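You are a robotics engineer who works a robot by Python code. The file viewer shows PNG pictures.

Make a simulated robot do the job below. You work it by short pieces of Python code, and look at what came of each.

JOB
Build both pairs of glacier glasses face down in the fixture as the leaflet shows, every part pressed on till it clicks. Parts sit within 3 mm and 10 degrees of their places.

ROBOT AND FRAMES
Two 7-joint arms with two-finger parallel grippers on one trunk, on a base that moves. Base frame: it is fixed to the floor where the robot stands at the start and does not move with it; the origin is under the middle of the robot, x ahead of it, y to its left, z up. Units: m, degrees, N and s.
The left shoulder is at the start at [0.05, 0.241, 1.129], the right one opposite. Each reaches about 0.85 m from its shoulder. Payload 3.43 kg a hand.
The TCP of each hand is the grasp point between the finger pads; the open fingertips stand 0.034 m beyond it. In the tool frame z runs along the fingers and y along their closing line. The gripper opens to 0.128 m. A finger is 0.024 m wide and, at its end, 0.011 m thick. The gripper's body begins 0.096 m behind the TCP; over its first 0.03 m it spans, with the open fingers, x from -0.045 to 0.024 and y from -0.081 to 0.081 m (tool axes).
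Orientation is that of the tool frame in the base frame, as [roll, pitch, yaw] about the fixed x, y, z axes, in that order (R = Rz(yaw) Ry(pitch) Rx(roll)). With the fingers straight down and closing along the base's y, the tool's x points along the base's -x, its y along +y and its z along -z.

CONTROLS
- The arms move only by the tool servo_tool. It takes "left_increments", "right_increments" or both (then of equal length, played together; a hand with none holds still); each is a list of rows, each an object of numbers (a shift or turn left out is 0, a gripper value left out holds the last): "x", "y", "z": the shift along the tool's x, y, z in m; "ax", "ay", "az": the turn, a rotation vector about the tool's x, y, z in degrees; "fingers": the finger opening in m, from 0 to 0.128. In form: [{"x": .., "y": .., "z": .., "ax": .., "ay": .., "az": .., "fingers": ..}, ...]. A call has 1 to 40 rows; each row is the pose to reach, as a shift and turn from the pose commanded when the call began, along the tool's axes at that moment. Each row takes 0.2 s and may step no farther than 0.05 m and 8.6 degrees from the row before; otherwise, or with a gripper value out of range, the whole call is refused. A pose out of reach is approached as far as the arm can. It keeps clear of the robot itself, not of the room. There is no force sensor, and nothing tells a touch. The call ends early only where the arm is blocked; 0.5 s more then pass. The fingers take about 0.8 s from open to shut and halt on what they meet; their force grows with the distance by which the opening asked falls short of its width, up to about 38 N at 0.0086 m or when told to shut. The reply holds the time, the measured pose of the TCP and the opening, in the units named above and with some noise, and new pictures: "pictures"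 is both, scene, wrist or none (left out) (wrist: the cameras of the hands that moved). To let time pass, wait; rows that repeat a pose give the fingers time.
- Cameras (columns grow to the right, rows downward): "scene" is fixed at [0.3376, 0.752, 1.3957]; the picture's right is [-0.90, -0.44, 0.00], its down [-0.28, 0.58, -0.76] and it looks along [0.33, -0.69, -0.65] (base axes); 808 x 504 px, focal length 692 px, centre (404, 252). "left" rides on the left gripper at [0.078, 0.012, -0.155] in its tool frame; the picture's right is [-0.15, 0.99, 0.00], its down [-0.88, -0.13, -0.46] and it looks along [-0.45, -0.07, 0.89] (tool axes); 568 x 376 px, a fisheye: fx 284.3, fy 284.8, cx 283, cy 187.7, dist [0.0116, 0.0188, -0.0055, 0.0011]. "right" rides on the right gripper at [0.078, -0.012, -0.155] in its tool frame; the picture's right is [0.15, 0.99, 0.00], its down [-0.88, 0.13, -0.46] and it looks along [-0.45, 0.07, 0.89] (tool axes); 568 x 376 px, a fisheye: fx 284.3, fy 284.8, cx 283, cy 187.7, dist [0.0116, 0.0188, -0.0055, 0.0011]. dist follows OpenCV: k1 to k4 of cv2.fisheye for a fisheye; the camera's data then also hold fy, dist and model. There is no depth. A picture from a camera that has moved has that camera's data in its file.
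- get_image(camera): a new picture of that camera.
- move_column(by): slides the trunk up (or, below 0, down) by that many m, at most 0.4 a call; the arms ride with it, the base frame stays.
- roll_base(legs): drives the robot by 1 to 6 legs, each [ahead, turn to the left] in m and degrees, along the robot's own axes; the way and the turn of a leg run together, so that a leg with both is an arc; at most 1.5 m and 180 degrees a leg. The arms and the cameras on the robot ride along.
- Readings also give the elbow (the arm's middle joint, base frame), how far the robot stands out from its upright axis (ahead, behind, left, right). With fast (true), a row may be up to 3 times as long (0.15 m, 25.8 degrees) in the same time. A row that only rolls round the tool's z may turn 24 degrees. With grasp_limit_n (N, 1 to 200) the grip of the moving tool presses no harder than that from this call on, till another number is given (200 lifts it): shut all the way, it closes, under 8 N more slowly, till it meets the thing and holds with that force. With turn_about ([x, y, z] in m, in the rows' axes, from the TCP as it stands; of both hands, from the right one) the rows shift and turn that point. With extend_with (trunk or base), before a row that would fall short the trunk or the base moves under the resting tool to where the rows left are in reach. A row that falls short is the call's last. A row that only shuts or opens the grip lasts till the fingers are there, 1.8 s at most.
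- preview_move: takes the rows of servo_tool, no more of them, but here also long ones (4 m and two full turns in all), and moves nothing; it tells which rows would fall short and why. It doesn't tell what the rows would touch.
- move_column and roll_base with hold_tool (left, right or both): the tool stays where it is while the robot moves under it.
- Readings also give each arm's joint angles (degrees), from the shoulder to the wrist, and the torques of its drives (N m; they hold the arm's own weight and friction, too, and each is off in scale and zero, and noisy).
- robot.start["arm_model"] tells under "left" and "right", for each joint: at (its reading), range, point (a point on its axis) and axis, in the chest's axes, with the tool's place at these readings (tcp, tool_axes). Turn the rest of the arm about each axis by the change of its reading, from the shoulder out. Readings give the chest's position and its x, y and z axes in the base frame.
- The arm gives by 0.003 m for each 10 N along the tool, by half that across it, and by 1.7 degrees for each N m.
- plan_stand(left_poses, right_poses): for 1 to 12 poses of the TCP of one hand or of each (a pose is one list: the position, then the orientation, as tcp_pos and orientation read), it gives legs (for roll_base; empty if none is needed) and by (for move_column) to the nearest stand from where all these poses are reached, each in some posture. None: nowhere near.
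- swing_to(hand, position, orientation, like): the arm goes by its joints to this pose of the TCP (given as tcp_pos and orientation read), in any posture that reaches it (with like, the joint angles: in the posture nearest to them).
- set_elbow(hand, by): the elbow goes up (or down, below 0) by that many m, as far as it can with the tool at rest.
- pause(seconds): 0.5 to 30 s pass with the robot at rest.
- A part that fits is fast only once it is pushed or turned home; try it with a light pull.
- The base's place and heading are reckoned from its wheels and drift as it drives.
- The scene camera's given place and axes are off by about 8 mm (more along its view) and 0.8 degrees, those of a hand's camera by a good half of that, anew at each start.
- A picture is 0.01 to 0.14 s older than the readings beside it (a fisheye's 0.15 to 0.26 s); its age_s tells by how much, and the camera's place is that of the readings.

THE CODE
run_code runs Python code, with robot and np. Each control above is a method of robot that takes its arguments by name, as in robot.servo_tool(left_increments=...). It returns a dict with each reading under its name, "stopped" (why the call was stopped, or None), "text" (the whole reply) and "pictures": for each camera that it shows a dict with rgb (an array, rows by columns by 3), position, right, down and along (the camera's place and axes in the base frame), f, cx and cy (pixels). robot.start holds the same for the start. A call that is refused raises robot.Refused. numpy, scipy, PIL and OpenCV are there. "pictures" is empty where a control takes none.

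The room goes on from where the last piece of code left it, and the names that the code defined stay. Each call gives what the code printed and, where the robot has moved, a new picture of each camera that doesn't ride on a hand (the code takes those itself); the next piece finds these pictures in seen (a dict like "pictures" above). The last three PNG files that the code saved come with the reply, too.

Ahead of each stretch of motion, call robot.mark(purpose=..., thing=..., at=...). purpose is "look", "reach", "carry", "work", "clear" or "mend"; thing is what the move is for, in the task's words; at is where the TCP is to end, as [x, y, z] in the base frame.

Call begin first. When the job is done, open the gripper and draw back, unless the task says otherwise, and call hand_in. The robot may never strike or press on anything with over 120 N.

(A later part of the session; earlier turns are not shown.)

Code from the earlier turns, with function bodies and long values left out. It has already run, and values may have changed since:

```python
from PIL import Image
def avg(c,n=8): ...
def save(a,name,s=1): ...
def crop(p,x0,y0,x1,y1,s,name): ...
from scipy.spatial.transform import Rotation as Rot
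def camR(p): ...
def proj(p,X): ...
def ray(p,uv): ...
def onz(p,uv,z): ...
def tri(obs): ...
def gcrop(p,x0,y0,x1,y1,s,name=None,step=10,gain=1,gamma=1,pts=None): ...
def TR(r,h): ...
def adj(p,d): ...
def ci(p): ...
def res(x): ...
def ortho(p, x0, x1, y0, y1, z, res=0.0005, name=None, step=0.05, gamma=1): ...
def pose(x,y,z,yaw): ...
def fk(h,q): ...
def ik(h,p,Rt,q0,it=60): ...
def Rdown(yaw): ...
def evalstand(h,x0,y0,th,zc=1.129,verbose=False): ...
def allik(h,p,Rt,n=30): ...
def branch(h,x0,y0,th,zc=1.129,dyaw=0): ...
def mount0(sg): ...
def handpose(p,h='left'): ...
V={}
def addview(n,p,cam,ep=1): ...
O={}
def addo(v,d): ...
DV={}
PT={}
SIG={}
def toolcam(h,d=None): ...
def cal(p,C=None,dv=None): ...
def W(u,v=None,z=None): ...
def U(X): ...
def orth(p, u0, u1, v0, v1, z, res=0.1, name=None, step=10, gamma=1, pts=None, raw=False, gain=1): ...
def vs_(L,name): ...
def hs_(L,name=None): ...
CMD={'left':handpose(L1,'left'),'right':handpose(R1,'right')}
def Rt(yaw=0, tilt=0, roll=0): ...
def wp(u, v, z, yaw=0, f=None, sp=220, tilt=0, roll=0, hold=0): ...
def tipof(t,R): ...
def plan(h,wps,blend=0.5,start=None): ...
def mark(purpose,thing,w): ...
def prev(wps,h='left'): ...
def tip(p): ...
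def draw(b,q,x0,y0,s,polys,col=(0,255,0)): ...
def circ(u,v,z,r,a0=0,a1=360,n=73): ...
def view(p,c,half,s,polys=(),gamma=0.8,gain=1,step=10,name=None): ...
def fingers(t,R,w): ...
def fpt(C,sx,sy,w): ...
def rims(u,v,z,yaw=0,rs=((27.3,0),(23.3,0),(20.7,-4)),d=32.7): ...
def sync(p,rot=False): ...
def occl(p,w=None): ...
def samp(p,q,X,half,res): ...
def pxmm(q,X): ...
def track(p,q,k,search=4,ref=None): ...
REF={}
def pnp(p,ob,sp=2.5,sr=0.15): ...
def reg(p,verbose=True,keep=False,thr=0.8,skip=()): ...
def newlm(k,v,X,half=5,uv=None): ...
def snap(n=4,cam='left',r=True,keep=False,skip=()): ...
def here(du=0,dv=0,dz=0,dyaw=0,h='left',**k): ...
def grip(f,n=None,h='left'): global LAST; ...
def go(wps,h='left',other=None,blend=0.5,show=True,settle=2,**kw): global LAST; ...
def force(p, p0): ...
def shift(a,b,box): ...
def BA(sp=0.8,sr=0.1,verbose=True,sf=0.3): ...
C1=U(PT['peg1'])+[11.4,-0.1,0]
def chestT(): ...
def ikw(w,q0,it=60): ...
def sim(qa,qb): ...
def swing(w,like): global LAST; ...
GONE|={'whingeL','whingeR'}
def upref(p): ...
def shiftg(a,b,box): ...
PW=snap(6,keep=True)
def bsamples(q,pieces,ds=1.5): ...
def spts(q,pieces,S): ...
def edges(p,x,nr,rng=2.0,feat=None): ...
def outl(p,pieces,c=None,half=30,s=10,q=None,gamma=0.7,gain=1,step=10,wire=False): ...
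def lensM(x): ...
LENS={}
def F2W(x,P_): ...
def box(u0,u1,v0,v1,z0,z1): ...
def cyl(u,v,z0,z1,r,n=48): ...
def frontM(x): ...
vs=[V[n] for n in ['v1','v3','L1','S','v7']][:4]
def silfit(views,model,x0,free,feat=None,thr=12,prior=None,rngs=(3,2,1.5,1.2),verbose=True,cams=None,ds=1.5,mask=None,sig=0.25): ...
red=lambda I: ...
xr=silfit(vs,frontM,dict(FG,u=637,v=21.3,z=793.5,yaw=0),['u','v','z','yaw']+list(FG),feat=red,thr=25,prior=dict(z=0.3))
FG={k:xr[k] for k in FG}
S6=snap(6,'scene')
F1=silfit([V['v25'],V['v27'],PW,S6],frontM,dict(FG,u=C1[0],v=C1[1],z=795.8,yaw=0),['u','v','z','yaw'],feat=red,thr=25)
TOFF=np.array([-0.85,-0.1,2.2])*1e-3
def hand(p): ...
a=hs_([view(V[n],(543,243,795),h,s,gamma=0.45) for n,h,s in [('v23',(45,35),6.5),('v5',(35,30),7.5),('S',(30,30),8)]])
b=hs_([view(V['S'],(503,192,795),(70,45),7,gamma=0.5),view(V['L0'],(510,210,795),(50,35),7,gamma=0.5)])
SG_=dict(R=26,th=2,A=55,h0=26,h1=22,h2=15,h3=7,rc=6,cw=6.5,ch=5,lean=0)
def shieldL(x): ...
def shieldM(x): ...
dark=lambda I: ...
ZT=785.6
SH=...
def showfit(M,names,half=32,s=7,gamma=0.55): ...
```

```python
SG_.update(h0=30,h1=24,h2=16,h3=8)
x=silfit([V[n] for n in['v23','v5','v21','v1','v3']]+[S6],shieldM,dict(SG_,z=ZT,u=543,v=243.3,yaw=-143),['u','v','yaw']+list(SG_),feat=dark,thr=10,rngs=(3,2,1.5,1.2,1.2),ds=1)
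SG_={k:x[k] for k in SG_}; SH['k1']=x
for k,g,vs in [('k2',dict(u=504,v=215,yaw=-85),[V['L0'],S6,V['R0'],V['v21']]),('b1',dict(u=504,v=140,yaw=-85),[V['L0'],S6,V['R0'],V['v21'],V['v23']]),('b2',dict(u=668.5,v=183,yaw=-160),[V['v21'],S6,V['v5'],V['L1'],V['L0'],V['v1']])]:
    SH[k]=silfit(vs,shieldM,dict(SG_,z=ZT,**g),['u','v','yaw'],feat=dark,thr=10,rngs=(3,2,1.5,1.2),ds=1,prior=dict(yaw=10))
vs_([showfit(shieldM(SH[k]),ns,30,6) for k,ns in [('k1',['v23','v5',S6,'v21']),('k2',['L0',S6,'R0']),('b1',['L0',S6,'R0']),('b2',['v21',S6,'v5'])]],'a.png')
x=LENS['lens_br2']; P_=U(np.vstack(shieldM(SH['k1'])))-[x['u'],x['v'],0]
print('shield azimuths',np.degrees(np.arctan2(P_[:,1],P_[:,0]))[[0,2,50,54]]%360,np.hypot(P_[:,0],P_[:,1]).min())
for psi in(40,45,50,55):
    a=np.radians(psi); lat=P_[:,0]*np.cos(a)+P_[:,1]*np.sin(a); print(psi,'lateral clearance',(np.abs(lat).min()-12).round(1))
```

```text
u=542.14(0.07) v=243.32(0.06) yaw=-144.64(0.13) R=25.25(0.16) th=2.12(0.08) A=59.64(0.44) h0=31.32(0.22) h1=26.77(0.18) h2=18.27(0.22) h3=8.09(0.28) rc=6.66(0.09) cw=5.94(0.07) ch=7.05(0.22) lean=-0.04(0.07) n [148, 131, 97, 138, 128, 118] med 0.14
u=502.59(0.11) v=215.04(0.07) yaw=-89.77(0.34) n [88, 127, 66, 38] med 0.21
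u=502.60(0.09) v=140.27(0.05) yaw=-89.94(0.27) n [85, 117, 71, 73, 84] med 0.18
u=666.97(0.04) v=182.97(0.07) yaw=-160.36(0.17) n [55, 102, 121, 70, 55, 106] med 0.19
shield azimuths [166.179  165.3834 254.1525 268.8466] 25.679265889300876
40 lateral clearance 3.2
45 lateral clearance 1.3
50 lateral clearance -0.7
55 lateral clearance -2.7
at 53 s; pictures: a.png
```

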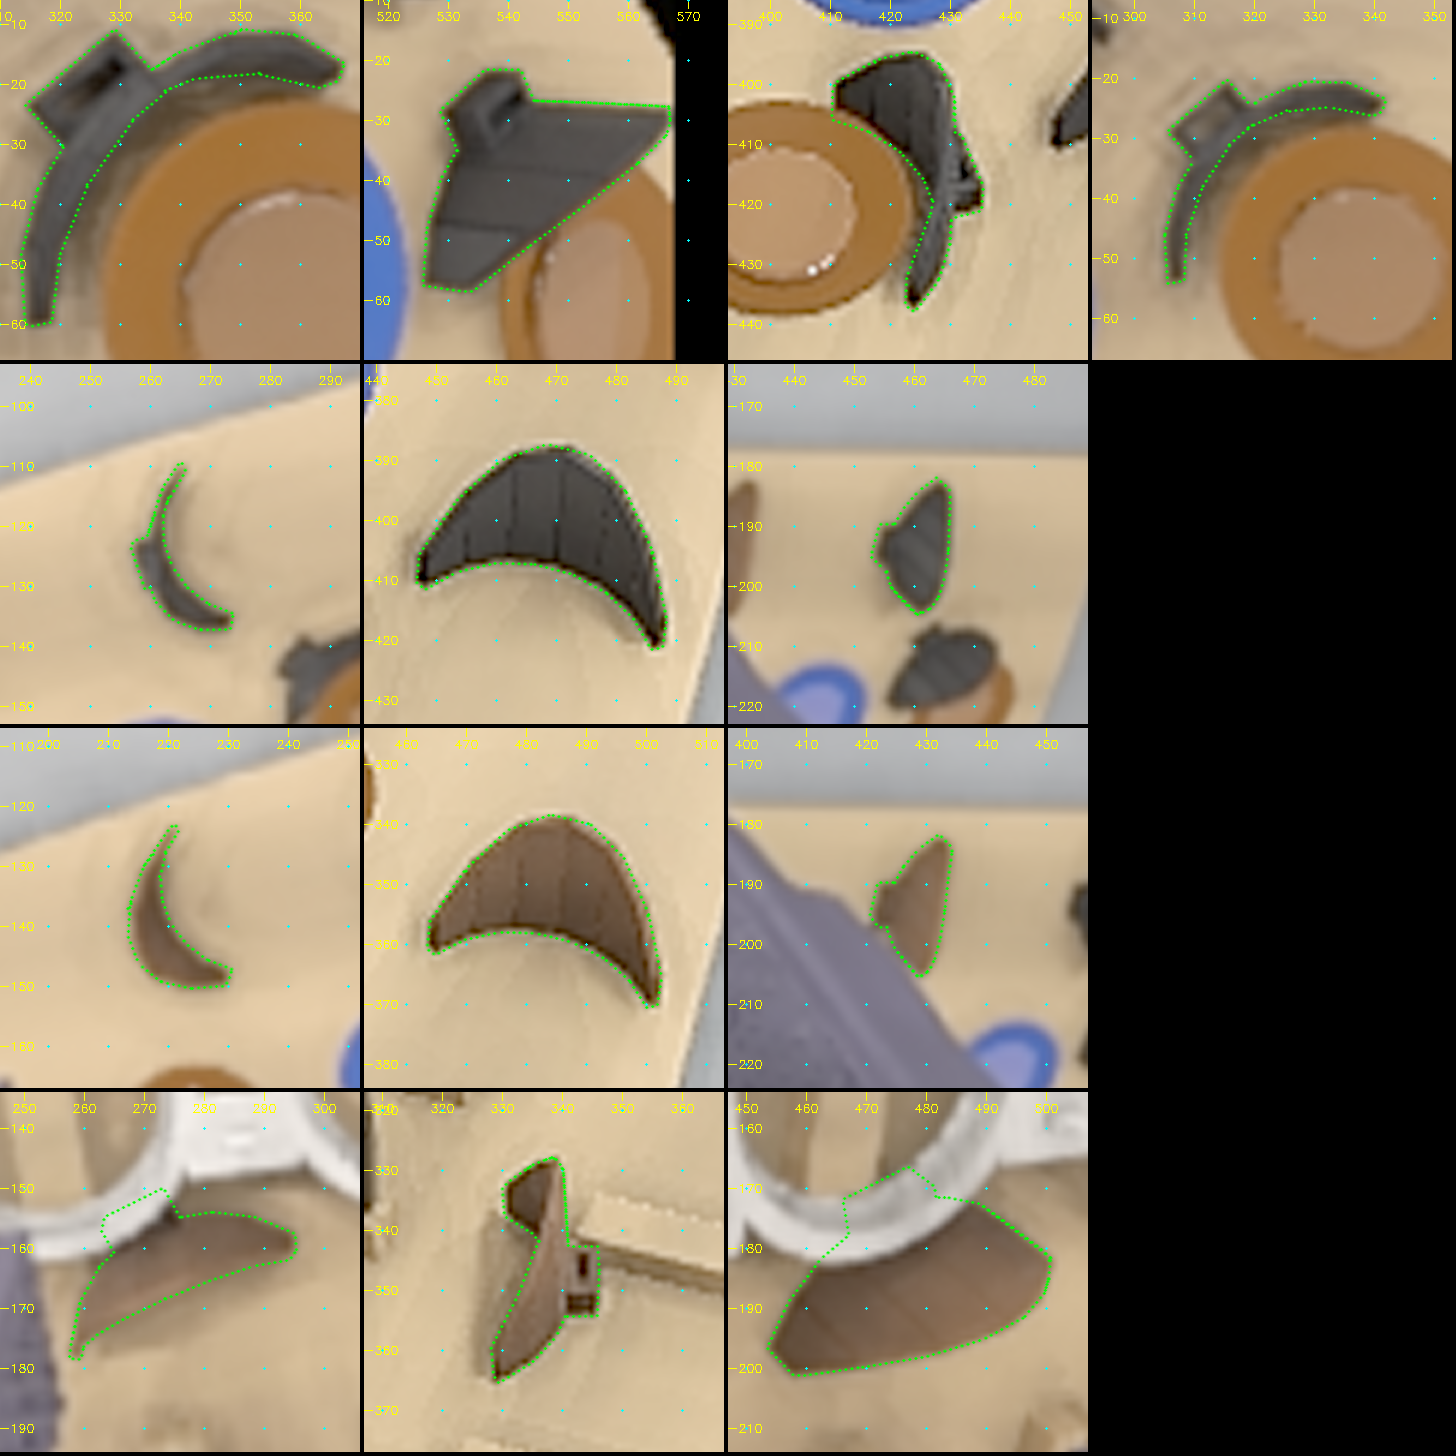

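```python
def trayM(x): return [F2W(x,np.vstack([box(-x['a'],x['a'],-x['b'],x['b'],-x['t'],0)]))]
def dens(P_,n=12):
    # extra points along the edges of a box, so that the fisheye's bend is followed
    out=[]
    for i in range(8):
        for j in range(i):
            if bin(i^j).count('1')==1: out+=[P_[i]+(P_[j]-P_[i])*a for a in np.linspace(0,1,n)]
    return np.array(out)
trayM=lambda x:[F2W(x,dens(box(-x['a'],x['a'],-x['b'],x['b'],-x['t'],0),40))]
wood=lambda I:255*(I[...,0]-I[...,2])/(I[...,0]+I[...,2]+10)
TRAY=silfit([V[n] for n in['v1','v3','v5','v21','v23','v12','L0','L1']]+[S6],trayM,dict(u=606.8,v=111,z=785.6,yaw=0,a=134.2,b=199.6,t=5.5),['u','v','z','yaw','a','b','t'],feat=wood,thr=12,ds=6)
OBJ={k:(lensM(x),None,12,2.5) for k,x in LENS.items()}; OBJ.update({k:(shieldM(x),dark,10,2) for k,x in SH.items()}); OBJ['tray']=(trayM(TRAY),wood,12,6)
GONE|=set(LENS)
def reg(p,verbose=True,keep=False,thr=0.8,skip=(),sp=2.5,sr=0.12):
    H_,W_=p['rgb'].shape[:2]; d=DV.get(p['name'],np.zeros(6)).copy()
    for search,rg in((5,4),(2,2),(1.5,1.2)):
        DV[p['name']]=d; q=cal(p); ob={}
        if search!=2:
          for k in PT:
            if k in GONE or k in skip or all(v==p['name'] for v in O[k]): continue
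            a=proj(q,PT[k])
            if not(3<a[0]<W_-3 and 3<a[1]<H_-3): continue
            t=track(p,q,k,search)
            if t and t[1]>thr: ob[k]=t[0]
          ob0=ob
        ob=ob0; X=[PT[k] for k in ob for _ in(0,1)]; T=[ob[k] for k in ob for _ in(0,1)]; N=[e for k in ob for e in([1,0],[0,1])]; sg=[0.2]*len(X); ns={}
        for k,(pcs,feat,th,ds) in OBJ.items():
            if k in skip: continue
            a=proj(q,np.vstack(pcs))
            if not((a[:,0]>0)&(a[:,0]<W_)&(a[:,1]>0)&(a[:,1]<H_)).any(): continue
            S=bsamples(q,pcs,ds); xy=spts(q,pcs,S); dd,g=edges(p,xy,S[:,4:],rg,feat); ok=g>th
            off=np.r_[0,np.cumsum([len(P_) for P_ in pcs])]; A=np.vstack(pcs); n,i,j=S[:,:3].astype(int).T; P3=A[off[n]+i]*(1-S[:,3:4])+A[off[n]+j]*S[:,3:4]
            X+=list(P3[ok]); T+=list((xy+S[:,4:]*dd[:,None])[ok]); N+=list(S[ok,4:]); sg+=[0.6]*ok.sum(); ns[k]=int(ok.sum())
        if len(X)<6: print('few landmarks'); return
        X,T,N,sg=map(np.array,(X,T,N,sg)); f=lambda d:((proj(cal(p,None,d),X)-T)*N).sum(1)/sg; pr=np.array([sp]*3+[sr]*3)
        r=f(d); J=np.array([(f(d+1e-3*e)-r)/1e-3 for e in np.eye(6)]).T; dy=np.zeros(6)
        for it in range(8):
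            rr=r+J@dy; w=1/(1+(rr*sg/(0.35*(1+rg*3/(it+1)**2)))**2); H=J.T@(J*w[:,None])+np.diag(1/pr**2); dy=np.linalg.solve(H,-J.T@(w*r)-d/pr**2)
        d=d+dy
    DV[p['name']]=d; q=cal(p); good={k:ob[k] for k in ob if np.linalg.norm(proj(q,PT[k])-ob[k])<0.8}; p['ob']=good
    if keep:
        for k,uv in good.items():
            if REF.get(k)!=p['name']: O[k][p['name']]=uv; SIG[(k,p['name'])]=0.25
    if verbose and p['cam']!='scene': print(p['name'],'lm',len(good),'edge',sum(ns.values()),'med %.2f'%np.median(np.abs(rr*sg)),'tip',tip(p).round(2),'minus cmd',(tip(p)-p['cmd'])[:4].round(2) if 'cmd' in p else '')
    return good
x=LENS['lens_br2']
w=wp(x['u'],x['v'],823,37,sp=100); mark("reach","brown lens",wp(x['u'],x['v'],794.4,37))
go([here(dz=25,sp=90),wp(575,-250,842,8,f=55),wp(x['u'],x['v']-20,842,37),w],settle=2)
p=snap(5); print(p['raw']); save(p['rgb'],'a.png',3)
```

```text
u=606.96(0.05) v=111.20(0.03) z=785.36(0.11) yaw=-0.00(0.02) a=135.34(0.07) b=200.59(0.08) t=5.01(0.27) n [94, 82, 85, 107, 103, 53, 94, 59, 150] med 0.19
t 58.1 rows 22 cmd [565.4 261.6 823.   37. ] read [562.5 261.3 824.2  37. ] w 0.0551 q [61, 121, -84, 99, 102, -69, 39] chest 1.1265
v31 lm 1 edge 603 med 0.17 tip [564.62 261.21 821.66  36.86   0.09  -0.2 ] minus cmd [-0.78 -0.37 -1.34 -0.14]
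[564.2862 259.9425 823.762   36.7978   0.1214  -0.108 ]
at 58 s; pictures: scene, a.png
```

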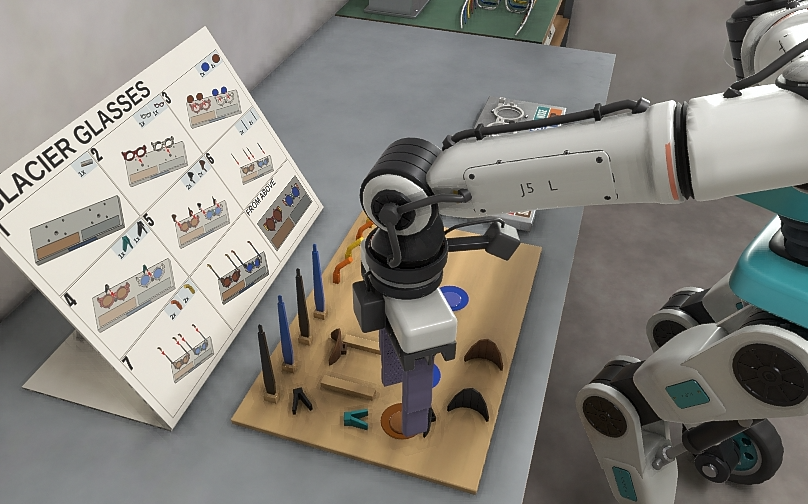

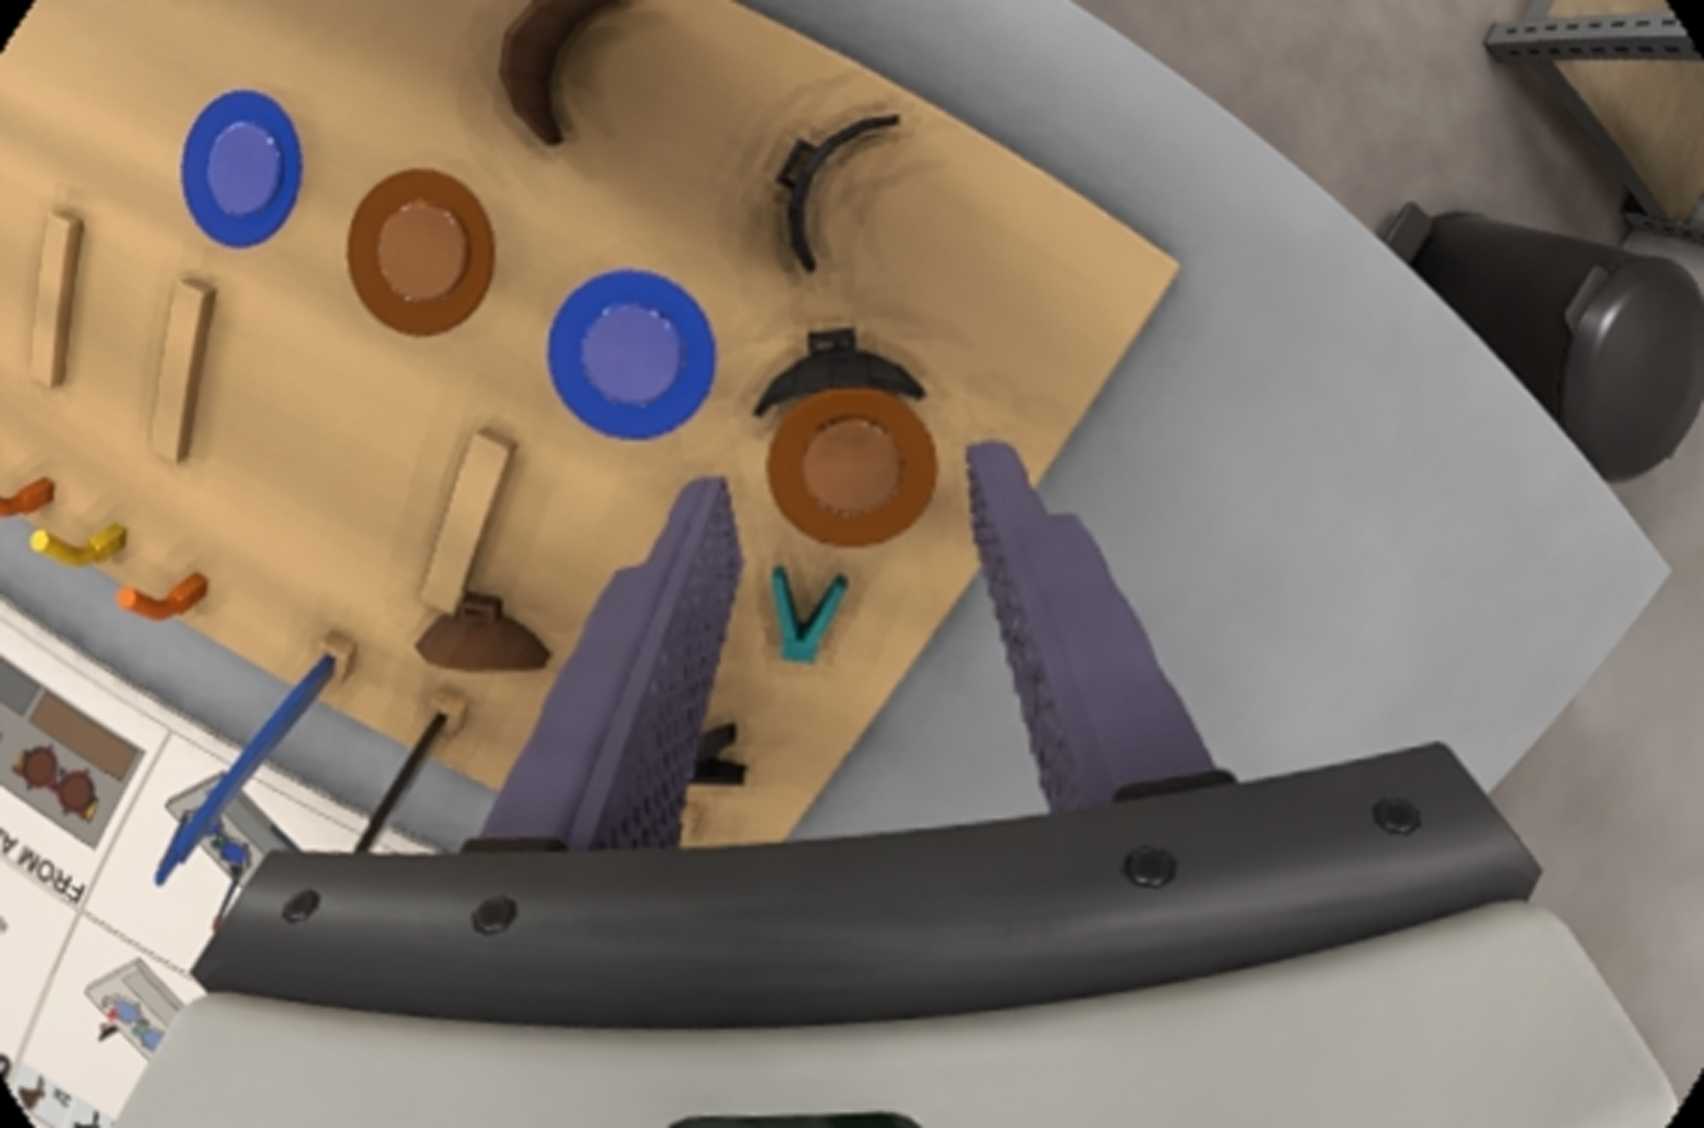

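```python
sync(p); ZL=794.3
w=wp(x['u'],x['v'],ZL,37,sp=45); mark("reach","brown lens",w)
go([w],blend=0.3,settle=2); p=snap(5); print(p['raw'])
xl=silfit([p],lensM,x,['u','v','z'])
view(p,(283,165),(70,50),9,name='a.png');
```

```text
t 59.6 rows 7 cmd [565.4 261.6 794.3  37. ] read [562.5 261.8 796.7  37. ] w 0.0551 q [60, 119, -88, 98, 101, -64, 39] chest 1.1265
v32 lm 1 edge 633 med 0.17 tip [565.27 261.26 794.71  36.87   0.09  -0.26] minus cmd [-0.14 -0.32  0.41 -0.13]
[565.0551 261.2746 797.6255  36.8511   0.0965  -0.1197]
u=565.22(0.14) v=261.67(0.09) z=796.00(0.32) n [117] med 0.13
at 60 s; pictures: scene, a.png
```

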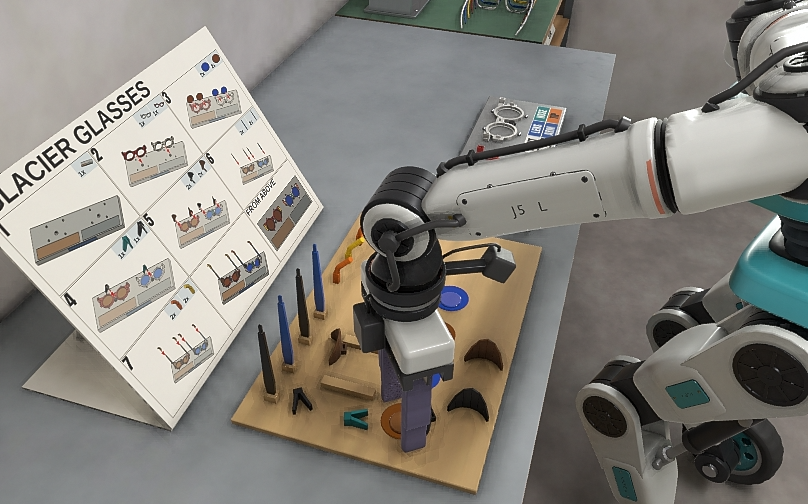

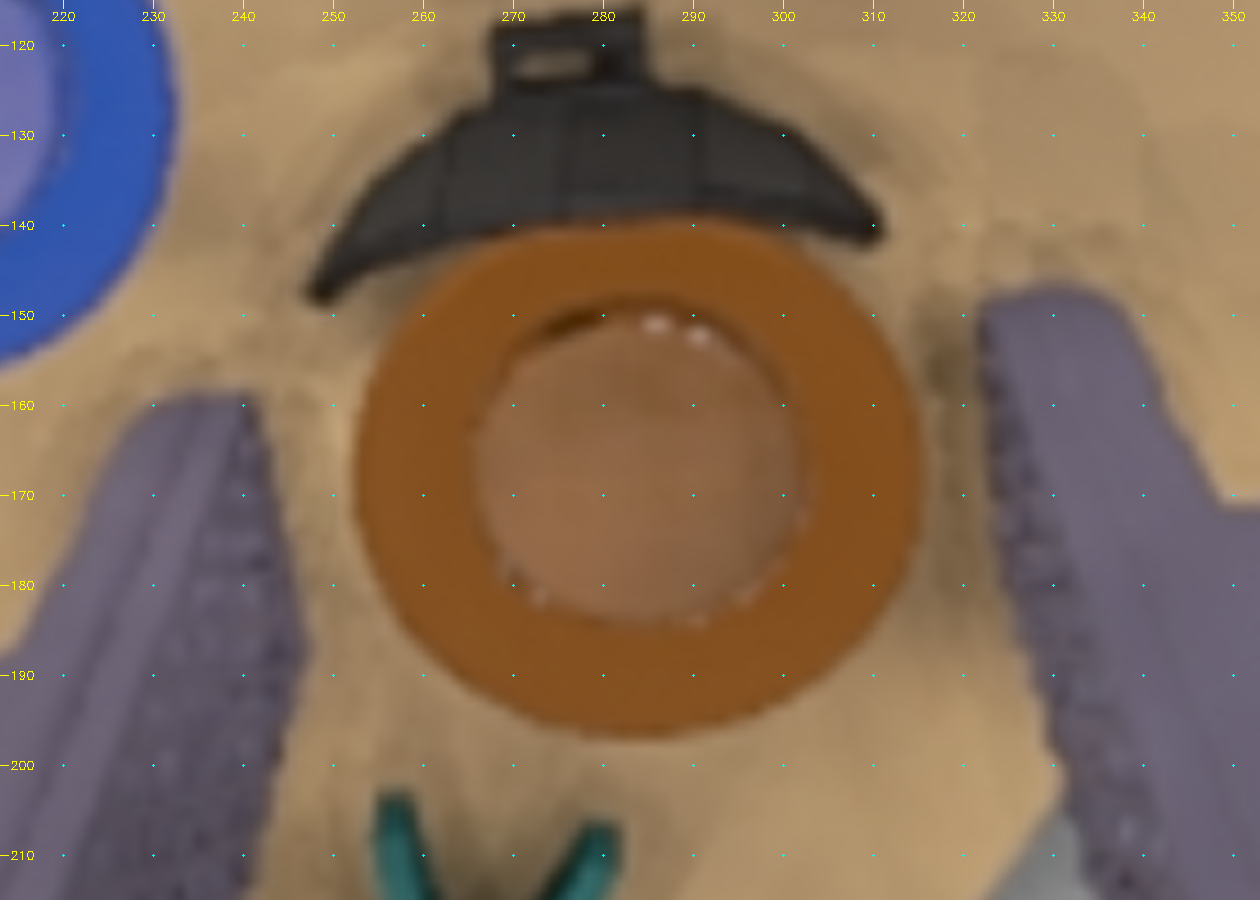

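```python
mark("reach","brown lens",here(dz=-0.6))
go([here(dz=-0.6,sp=10)],blend=0.1,settle=0,show=False); grip(0,15); OBJ.pop('lens_br2')
PG=snap(4); xl=silfit([PG],lensM,x,['u','v','z'])
view(PG,(283,165),(70,50),9,name='a.png');
```

```text
t 61.5 w 0.0445 
v33 lm 1 edge 570 med 0.18 tip [565.94 261.38 794.09  36.87   0.08  -0.24] minus cmd [ 0.54 -0.2   0.39 -0.13]
u=565.14(0.19) v=260.89(0.12) z=796.81(0.42) n [76] med 0.16
at 62 s; pictures: scene, a.png
```

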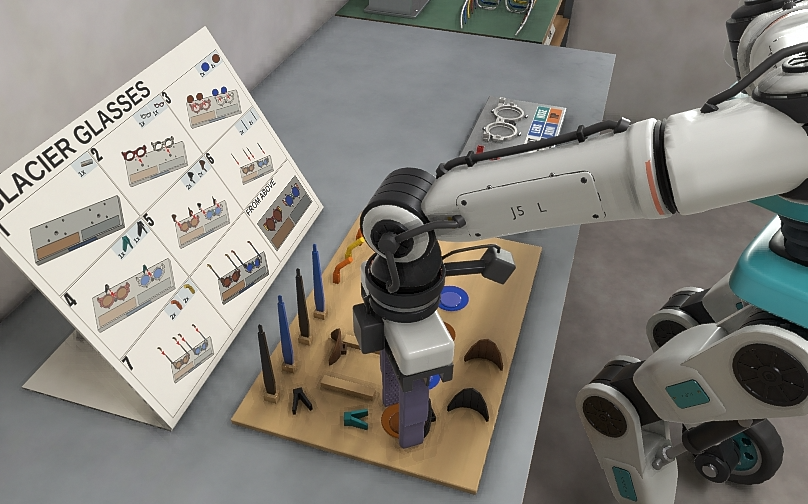

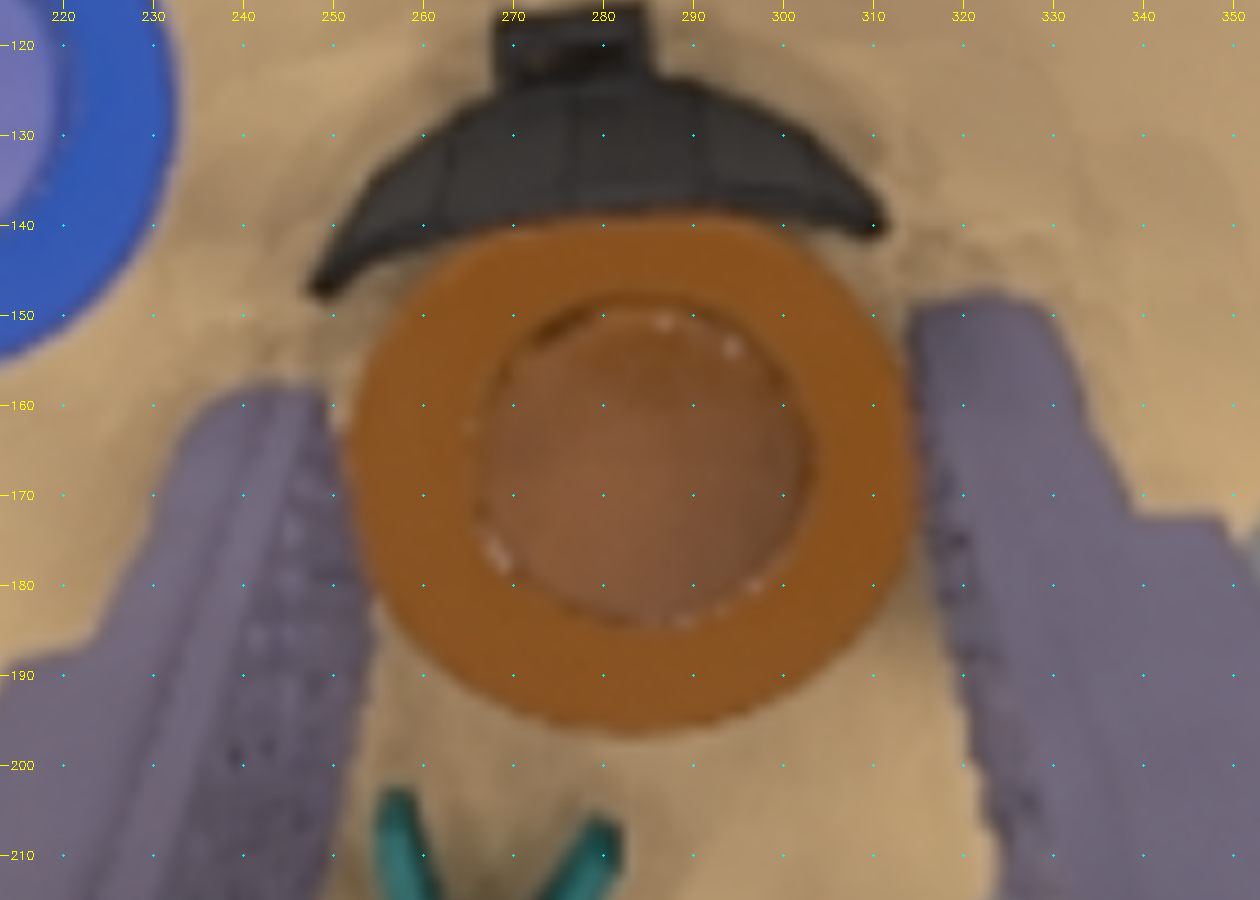

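```python
sync(PG); T=U(F2W(F1,[0,33,0]))
w=wp(T[0],T[1],807.5,50,sp=60); mark("carry","brown lens",w)
go([here(du=2,dv=1.5,dz=30,sp=80),wp(572,200,838,40),wp(T[0],T[1],830,50),w],settle=2)
p=snap(5); print(p['raw']); c=tip(p)
F1n=silfit([p],frontM,F1,['u','v','yaw'],feat=red,thr=25)
xl=silfit([p],lensM,dict(x,u=c[0],v=c[1],z=c[2]+1.6),['u','v','z'],prior=dict(z=0.4))
a=outl(p,frontM(F1n)+lensM(xl),c=(283,165),half=(110,80),s=7); Image.fromarray(a).save('a.png')
```

```text
t 65.4 rows 19 cmd [ 589.1 -184.5  807.5   50. ] read [ 588.5 -184.6  806.7   50. ] w 0.0445 q [62, 59, -67, 119, 77, -95, 132] chest 1.1266
v34 lm 24 edge 112 med 0.11 tip [ 589.85 -184.33  806.22   50.01   -0.05    0.41] minus cmd [ 0.79  0.21 -1.28  0.01]
[ 589.2489 -183.785   807.3551   50.0674    0.0304    0.4492]
u=589.15(0.03) v=-217.72(0.04) yaw=-0.02(0.04) n [334] med 0.17
u=588.95(0.16) v=-185.79(0.11) z=807.86(0.39) n [42] med 0.21
at 65 s; pictures: scene, a.png
```

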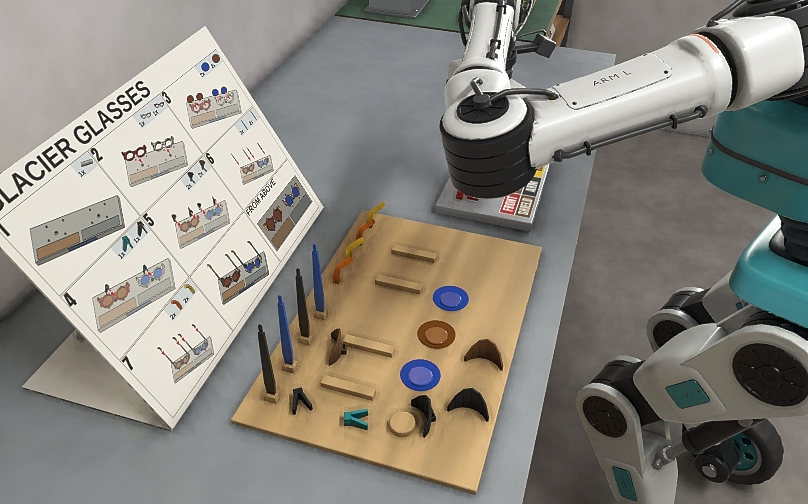

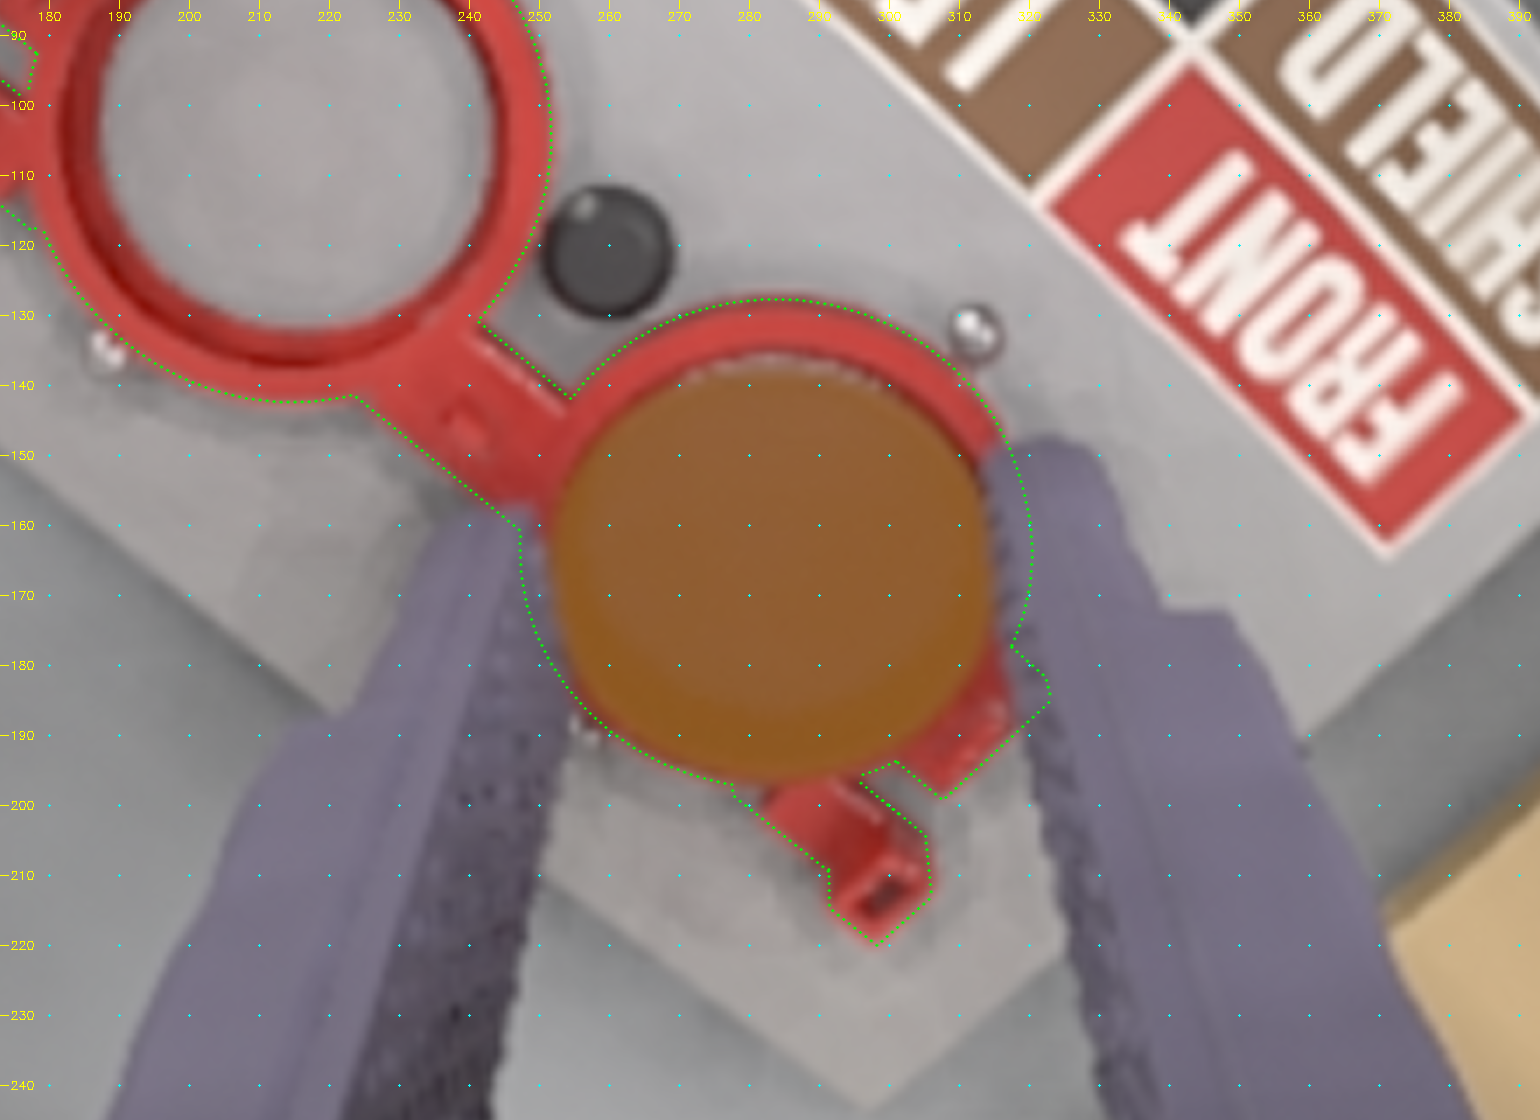

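```python
def colfeat(p,uv,sat=25):
    c=p['rgb'][int(uv[1])-2:int(uv[1])+3,int(uv[0])-2:int(uv[0])+3].reshape(-1,3).mean(0)
    return lambda I:-np.linalg.norm(I-c,axis=-1)
def inhand(p,P_):
    t,R=hand(p); return (np.asarray(P_)-t-R[:,2]*0.034)@R*1e3
def fitlens(p,x,verbose=True):
    c=tip(p); xl=silfit([p],lensM,dict(x,u=c[0],v=c[1],z=c[2]+1.6),['u','v'],feat=colfeat(p,(283,192)),thr=10,rngs=(2,1.5,1.2),ds=1,verbose=verbose)
    print('in hand',inhand(p,W(xl['u'],xl['v'],xl['z'])).round(2)); return xl
xg=fitlens(PG,x); xl=fitlens(p,x)
hs_([outl(PG,lensM(xg),half=40,s=9),outl(p,lensM(xl),half=40,s=9)],'a.png');
```

```text
u=565.72(0.07) v=261.13(0.08) n [119] med 0.31
in hand [ 0.33 -0.06 -1.6 ]
u=590.31(0.09) v=-184.74(0.08) n [101] med 0.26
in hand [ 0.02 -0.62 -1.6 ]
at 65 s; pictures: a.png
```

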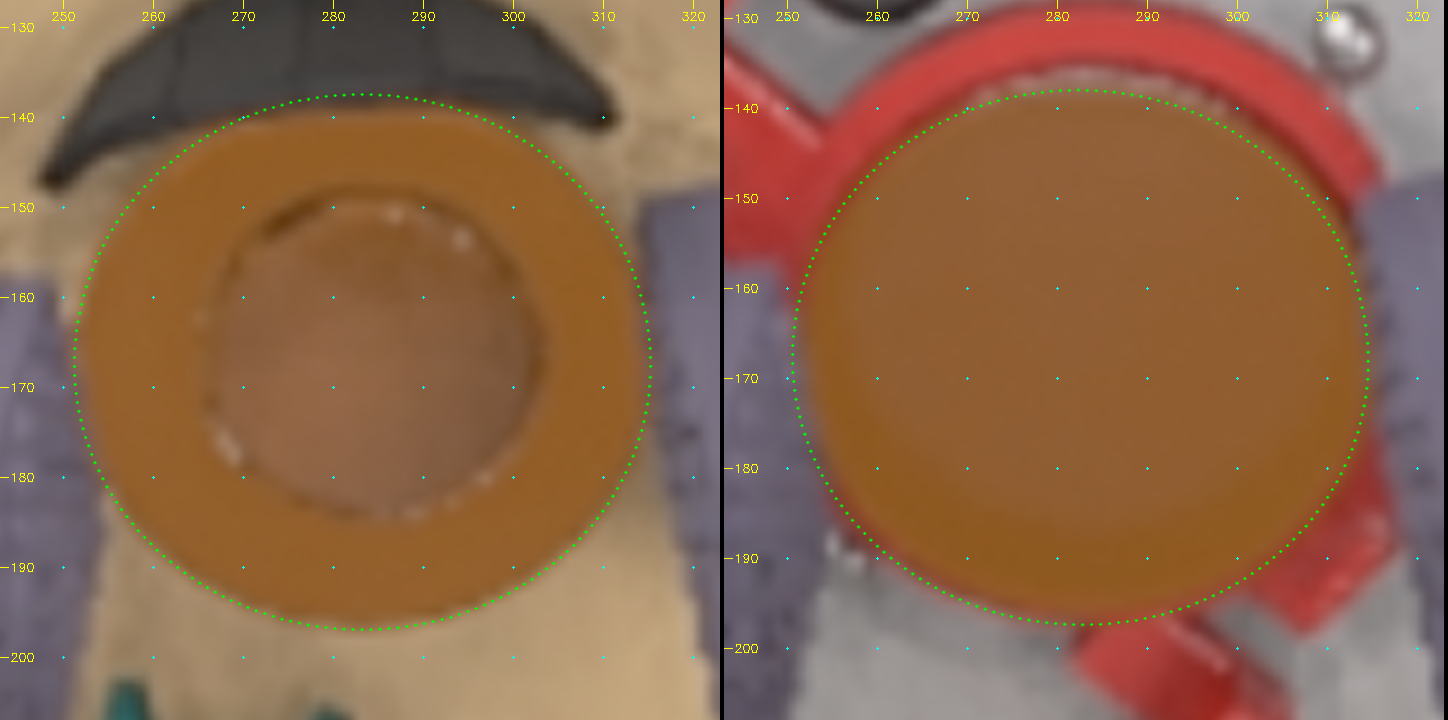

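```python
def tgt(T,off,yaw,z,**k):
    # fingertip waypoint that brings the held point 'off' (tool axes, mm from the tips) over T
    o=U(Rt(yaw)@np.array([off[0],off[1],0])*1e-3); return wp(T[0]-o[0],T[1]-o[1],z,yaw,**k)
sync(p); F1=F1n; T=U(F2W(F1,[0,33,0])); off=[0.33,0]
w=tgt(T,off,50,801.3,sp=12); mark("carry","brown lens",w)
go([tgt(T,off,50,804,sp=8),w],blend=0.2,settle=2); pa=snap(4); print(force(pa,p))
F1n=silfit([pa],frontM,F1,['u','v','yaw'],feat=red,thr=25)
view(pa,(283,165),(70,50),9,name='a.png');
```

```text
t 66.7 rows 6 cmd [ 589.4 -184.5  801.3   50. ] read [ 587.  -184.4  804.3   50.1] w 0.0445 q [62, 59, -68, 119, 77, -95, 132] chest 1.1266
v35 lm 23 edge 116 med 0.12 tip [ 589.97 -184.36  802.59   49.99   -0.02    0.31] minus cmd [ 0.59  0.11  1.29 -0.01]
[ 0.3 -1.2 -3.2]
u=589.12(0.03) v=-217.73(0.04) yaw=0.02(0.04) n [340] med 0.19
at 67 s; pictures: scene, a.png
```

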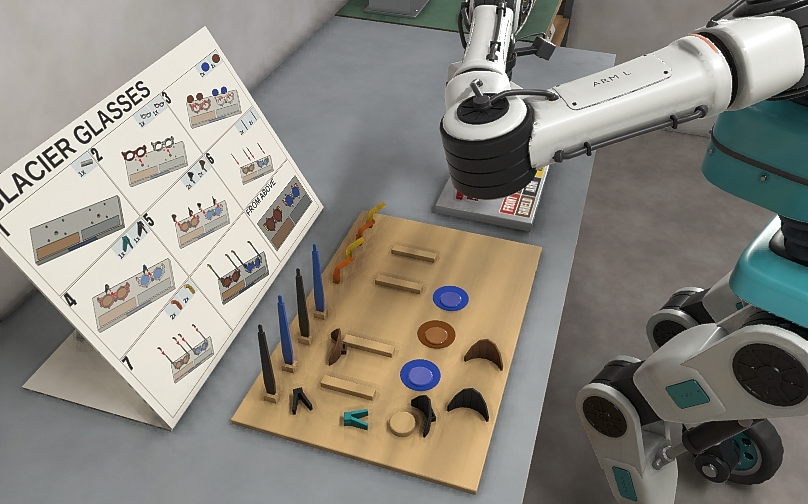

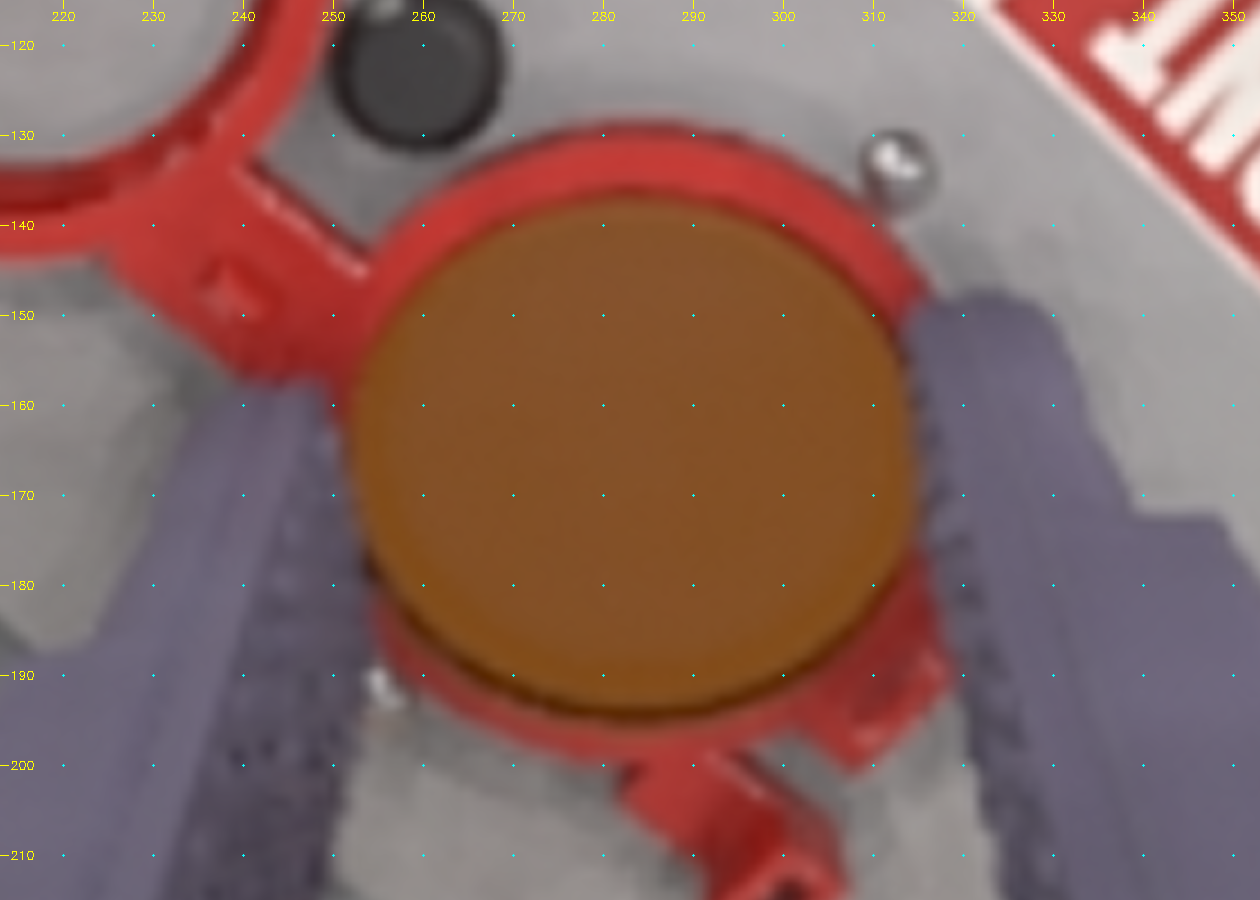

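```python
def lensT(x):
    a=np.radians(x['psi']); ax=np.array([-np.sin(a),np.cos(a),0]); Rr=Rot.from_rotvec(ax*np.radians(x['tilt'])).as_matrix()
    return [W(cyl(0,0,-x['t']/2,x['t']/2,x['R'],60)@Rr.T+[x['u'],x['v'],x['z']])]
c=tip(pa); wall=[circ(*U(F2W(F1,[0,33,0]))[:2],802.6,23.3)]
hs_([view(p,(283,166),(42,42),10,gamma=0.6),view(pa,(283,166),(42,42),10,wall,gamma=0.6)],'a.png')
for im in (p,pa): print(im['rgb'][130:142,283].round().astype(int).tolist()); print(im['rgb'][189:202,283].round().astype(int).tolist())
pr=snap(4,'right',r=False); view(pr,(589,-185,800),(25,20),20,name='b.png');
```

```text
[[169, 44, 41], [178, 43, 38], [179, 42, 38], [173, 44, 39], [149, 39, 35], [124, 45, 42], [140, 87, 82], [128, 85, 72], [119, 74, 51], [116, 67, 36], [114, 63, 28], [114, 63, 28]]
[[111, 56, 14], [111, 57, 14], [111, 56, 15], [111, 56, 14], [112, 56, 15], [115, 57, 16], [118, 57, 20], [117, 53, 24], [109, 44, 27], [98, 33, 25], [102, 30, 26], [124, 39, 36], [142, 47, 44]]
[[141, 42, 40], [167, 44, 40], [178, 42, 38], [181, 41, 37], [178, 42, 38], [163, 42, 36], [128, 30, 20], [119, 44, 23], [120, 59, 29], [120, 65, 30], [115, 62, 27], [114, 62, 28]]
[[110, 56, 16], [110, 55, 14], [110, 56, 15], [109, 57, 18], [99, 51, 17], [75, 30, 2], [81, 32, 10], [110, 46, 28], [137, 52, 38], [146, 47, 39], [140, 45, 41], [109, 30, 28], [92, 24, 22]]
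at 67 s; pictures: a.png, b.png
```

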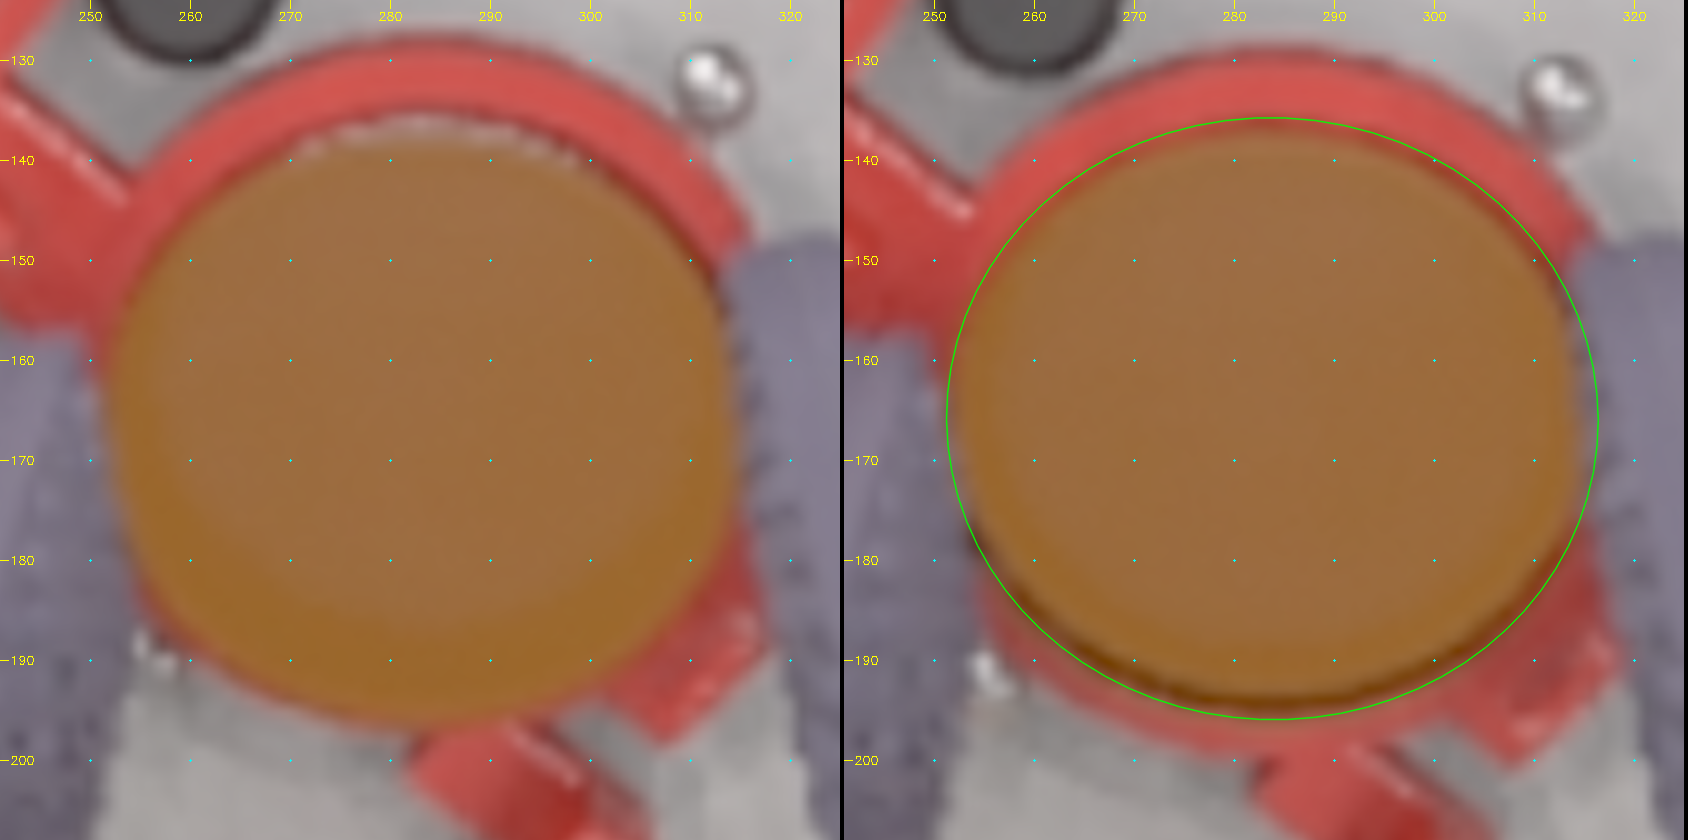

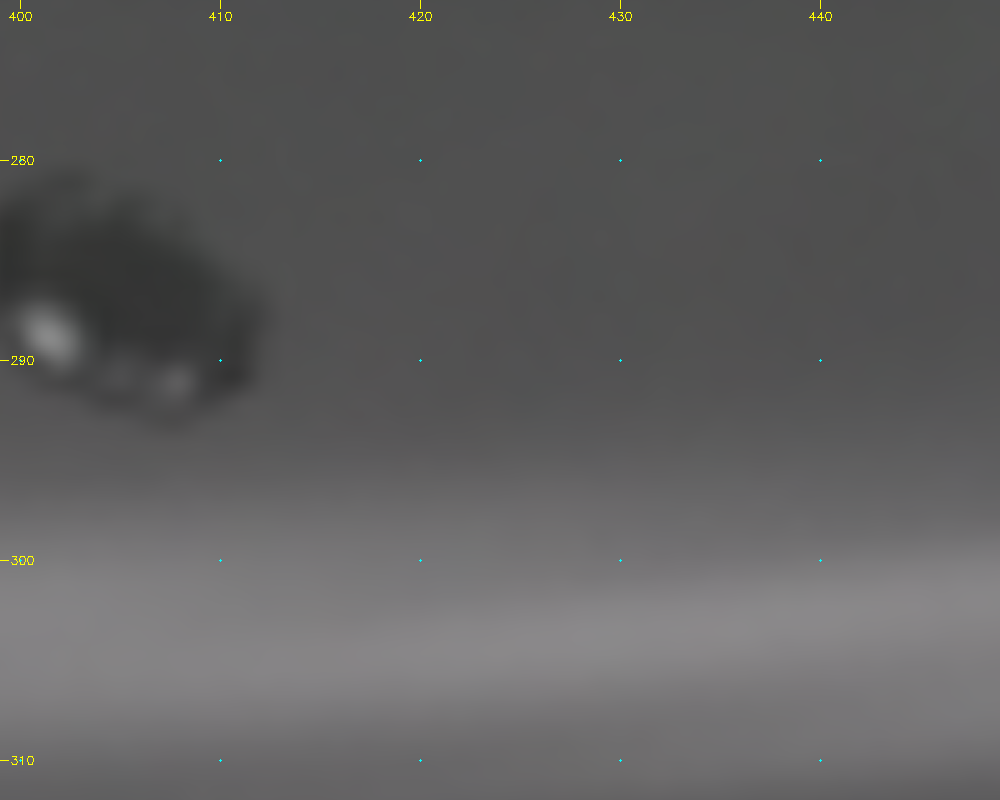

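```python
mark("carry","brown lens",here())
grip(50)
sync(pa); w=tgt(T,[0,0],50,808,sp=30); mark("work","brown lens: press home",w)
go([w],blend=0.2,settle=1); pb=snap(4)
hs_([view(pb,(283,166),(42,42),10,gamma=0.6),view(pb,(283,166),(42,42),10,[circ(T[0],T[1],802.6,23.3),circ(T[0],T[1],800.5,22.6)],gamma=0.6)],'a.png');
```

```text
t 68.0 w 0.0527 
t 68.7 rows 3 cmd [ 589.2 -184.7  808.    50. ] read [ 589.4 -183.6  807.    50.6] w 0.0527 q [62, 59, -67, 119, 77, -96, 133] chest 1.1266
v37 lm 23 edge 113 med 0.12 tip [ 591.88 -183.91  803.74   50.56    0.09    0.14] minus cmd [ 2.71  0.82 -4.26  0.56]
at 69 s; pictures: scene, a.png
```

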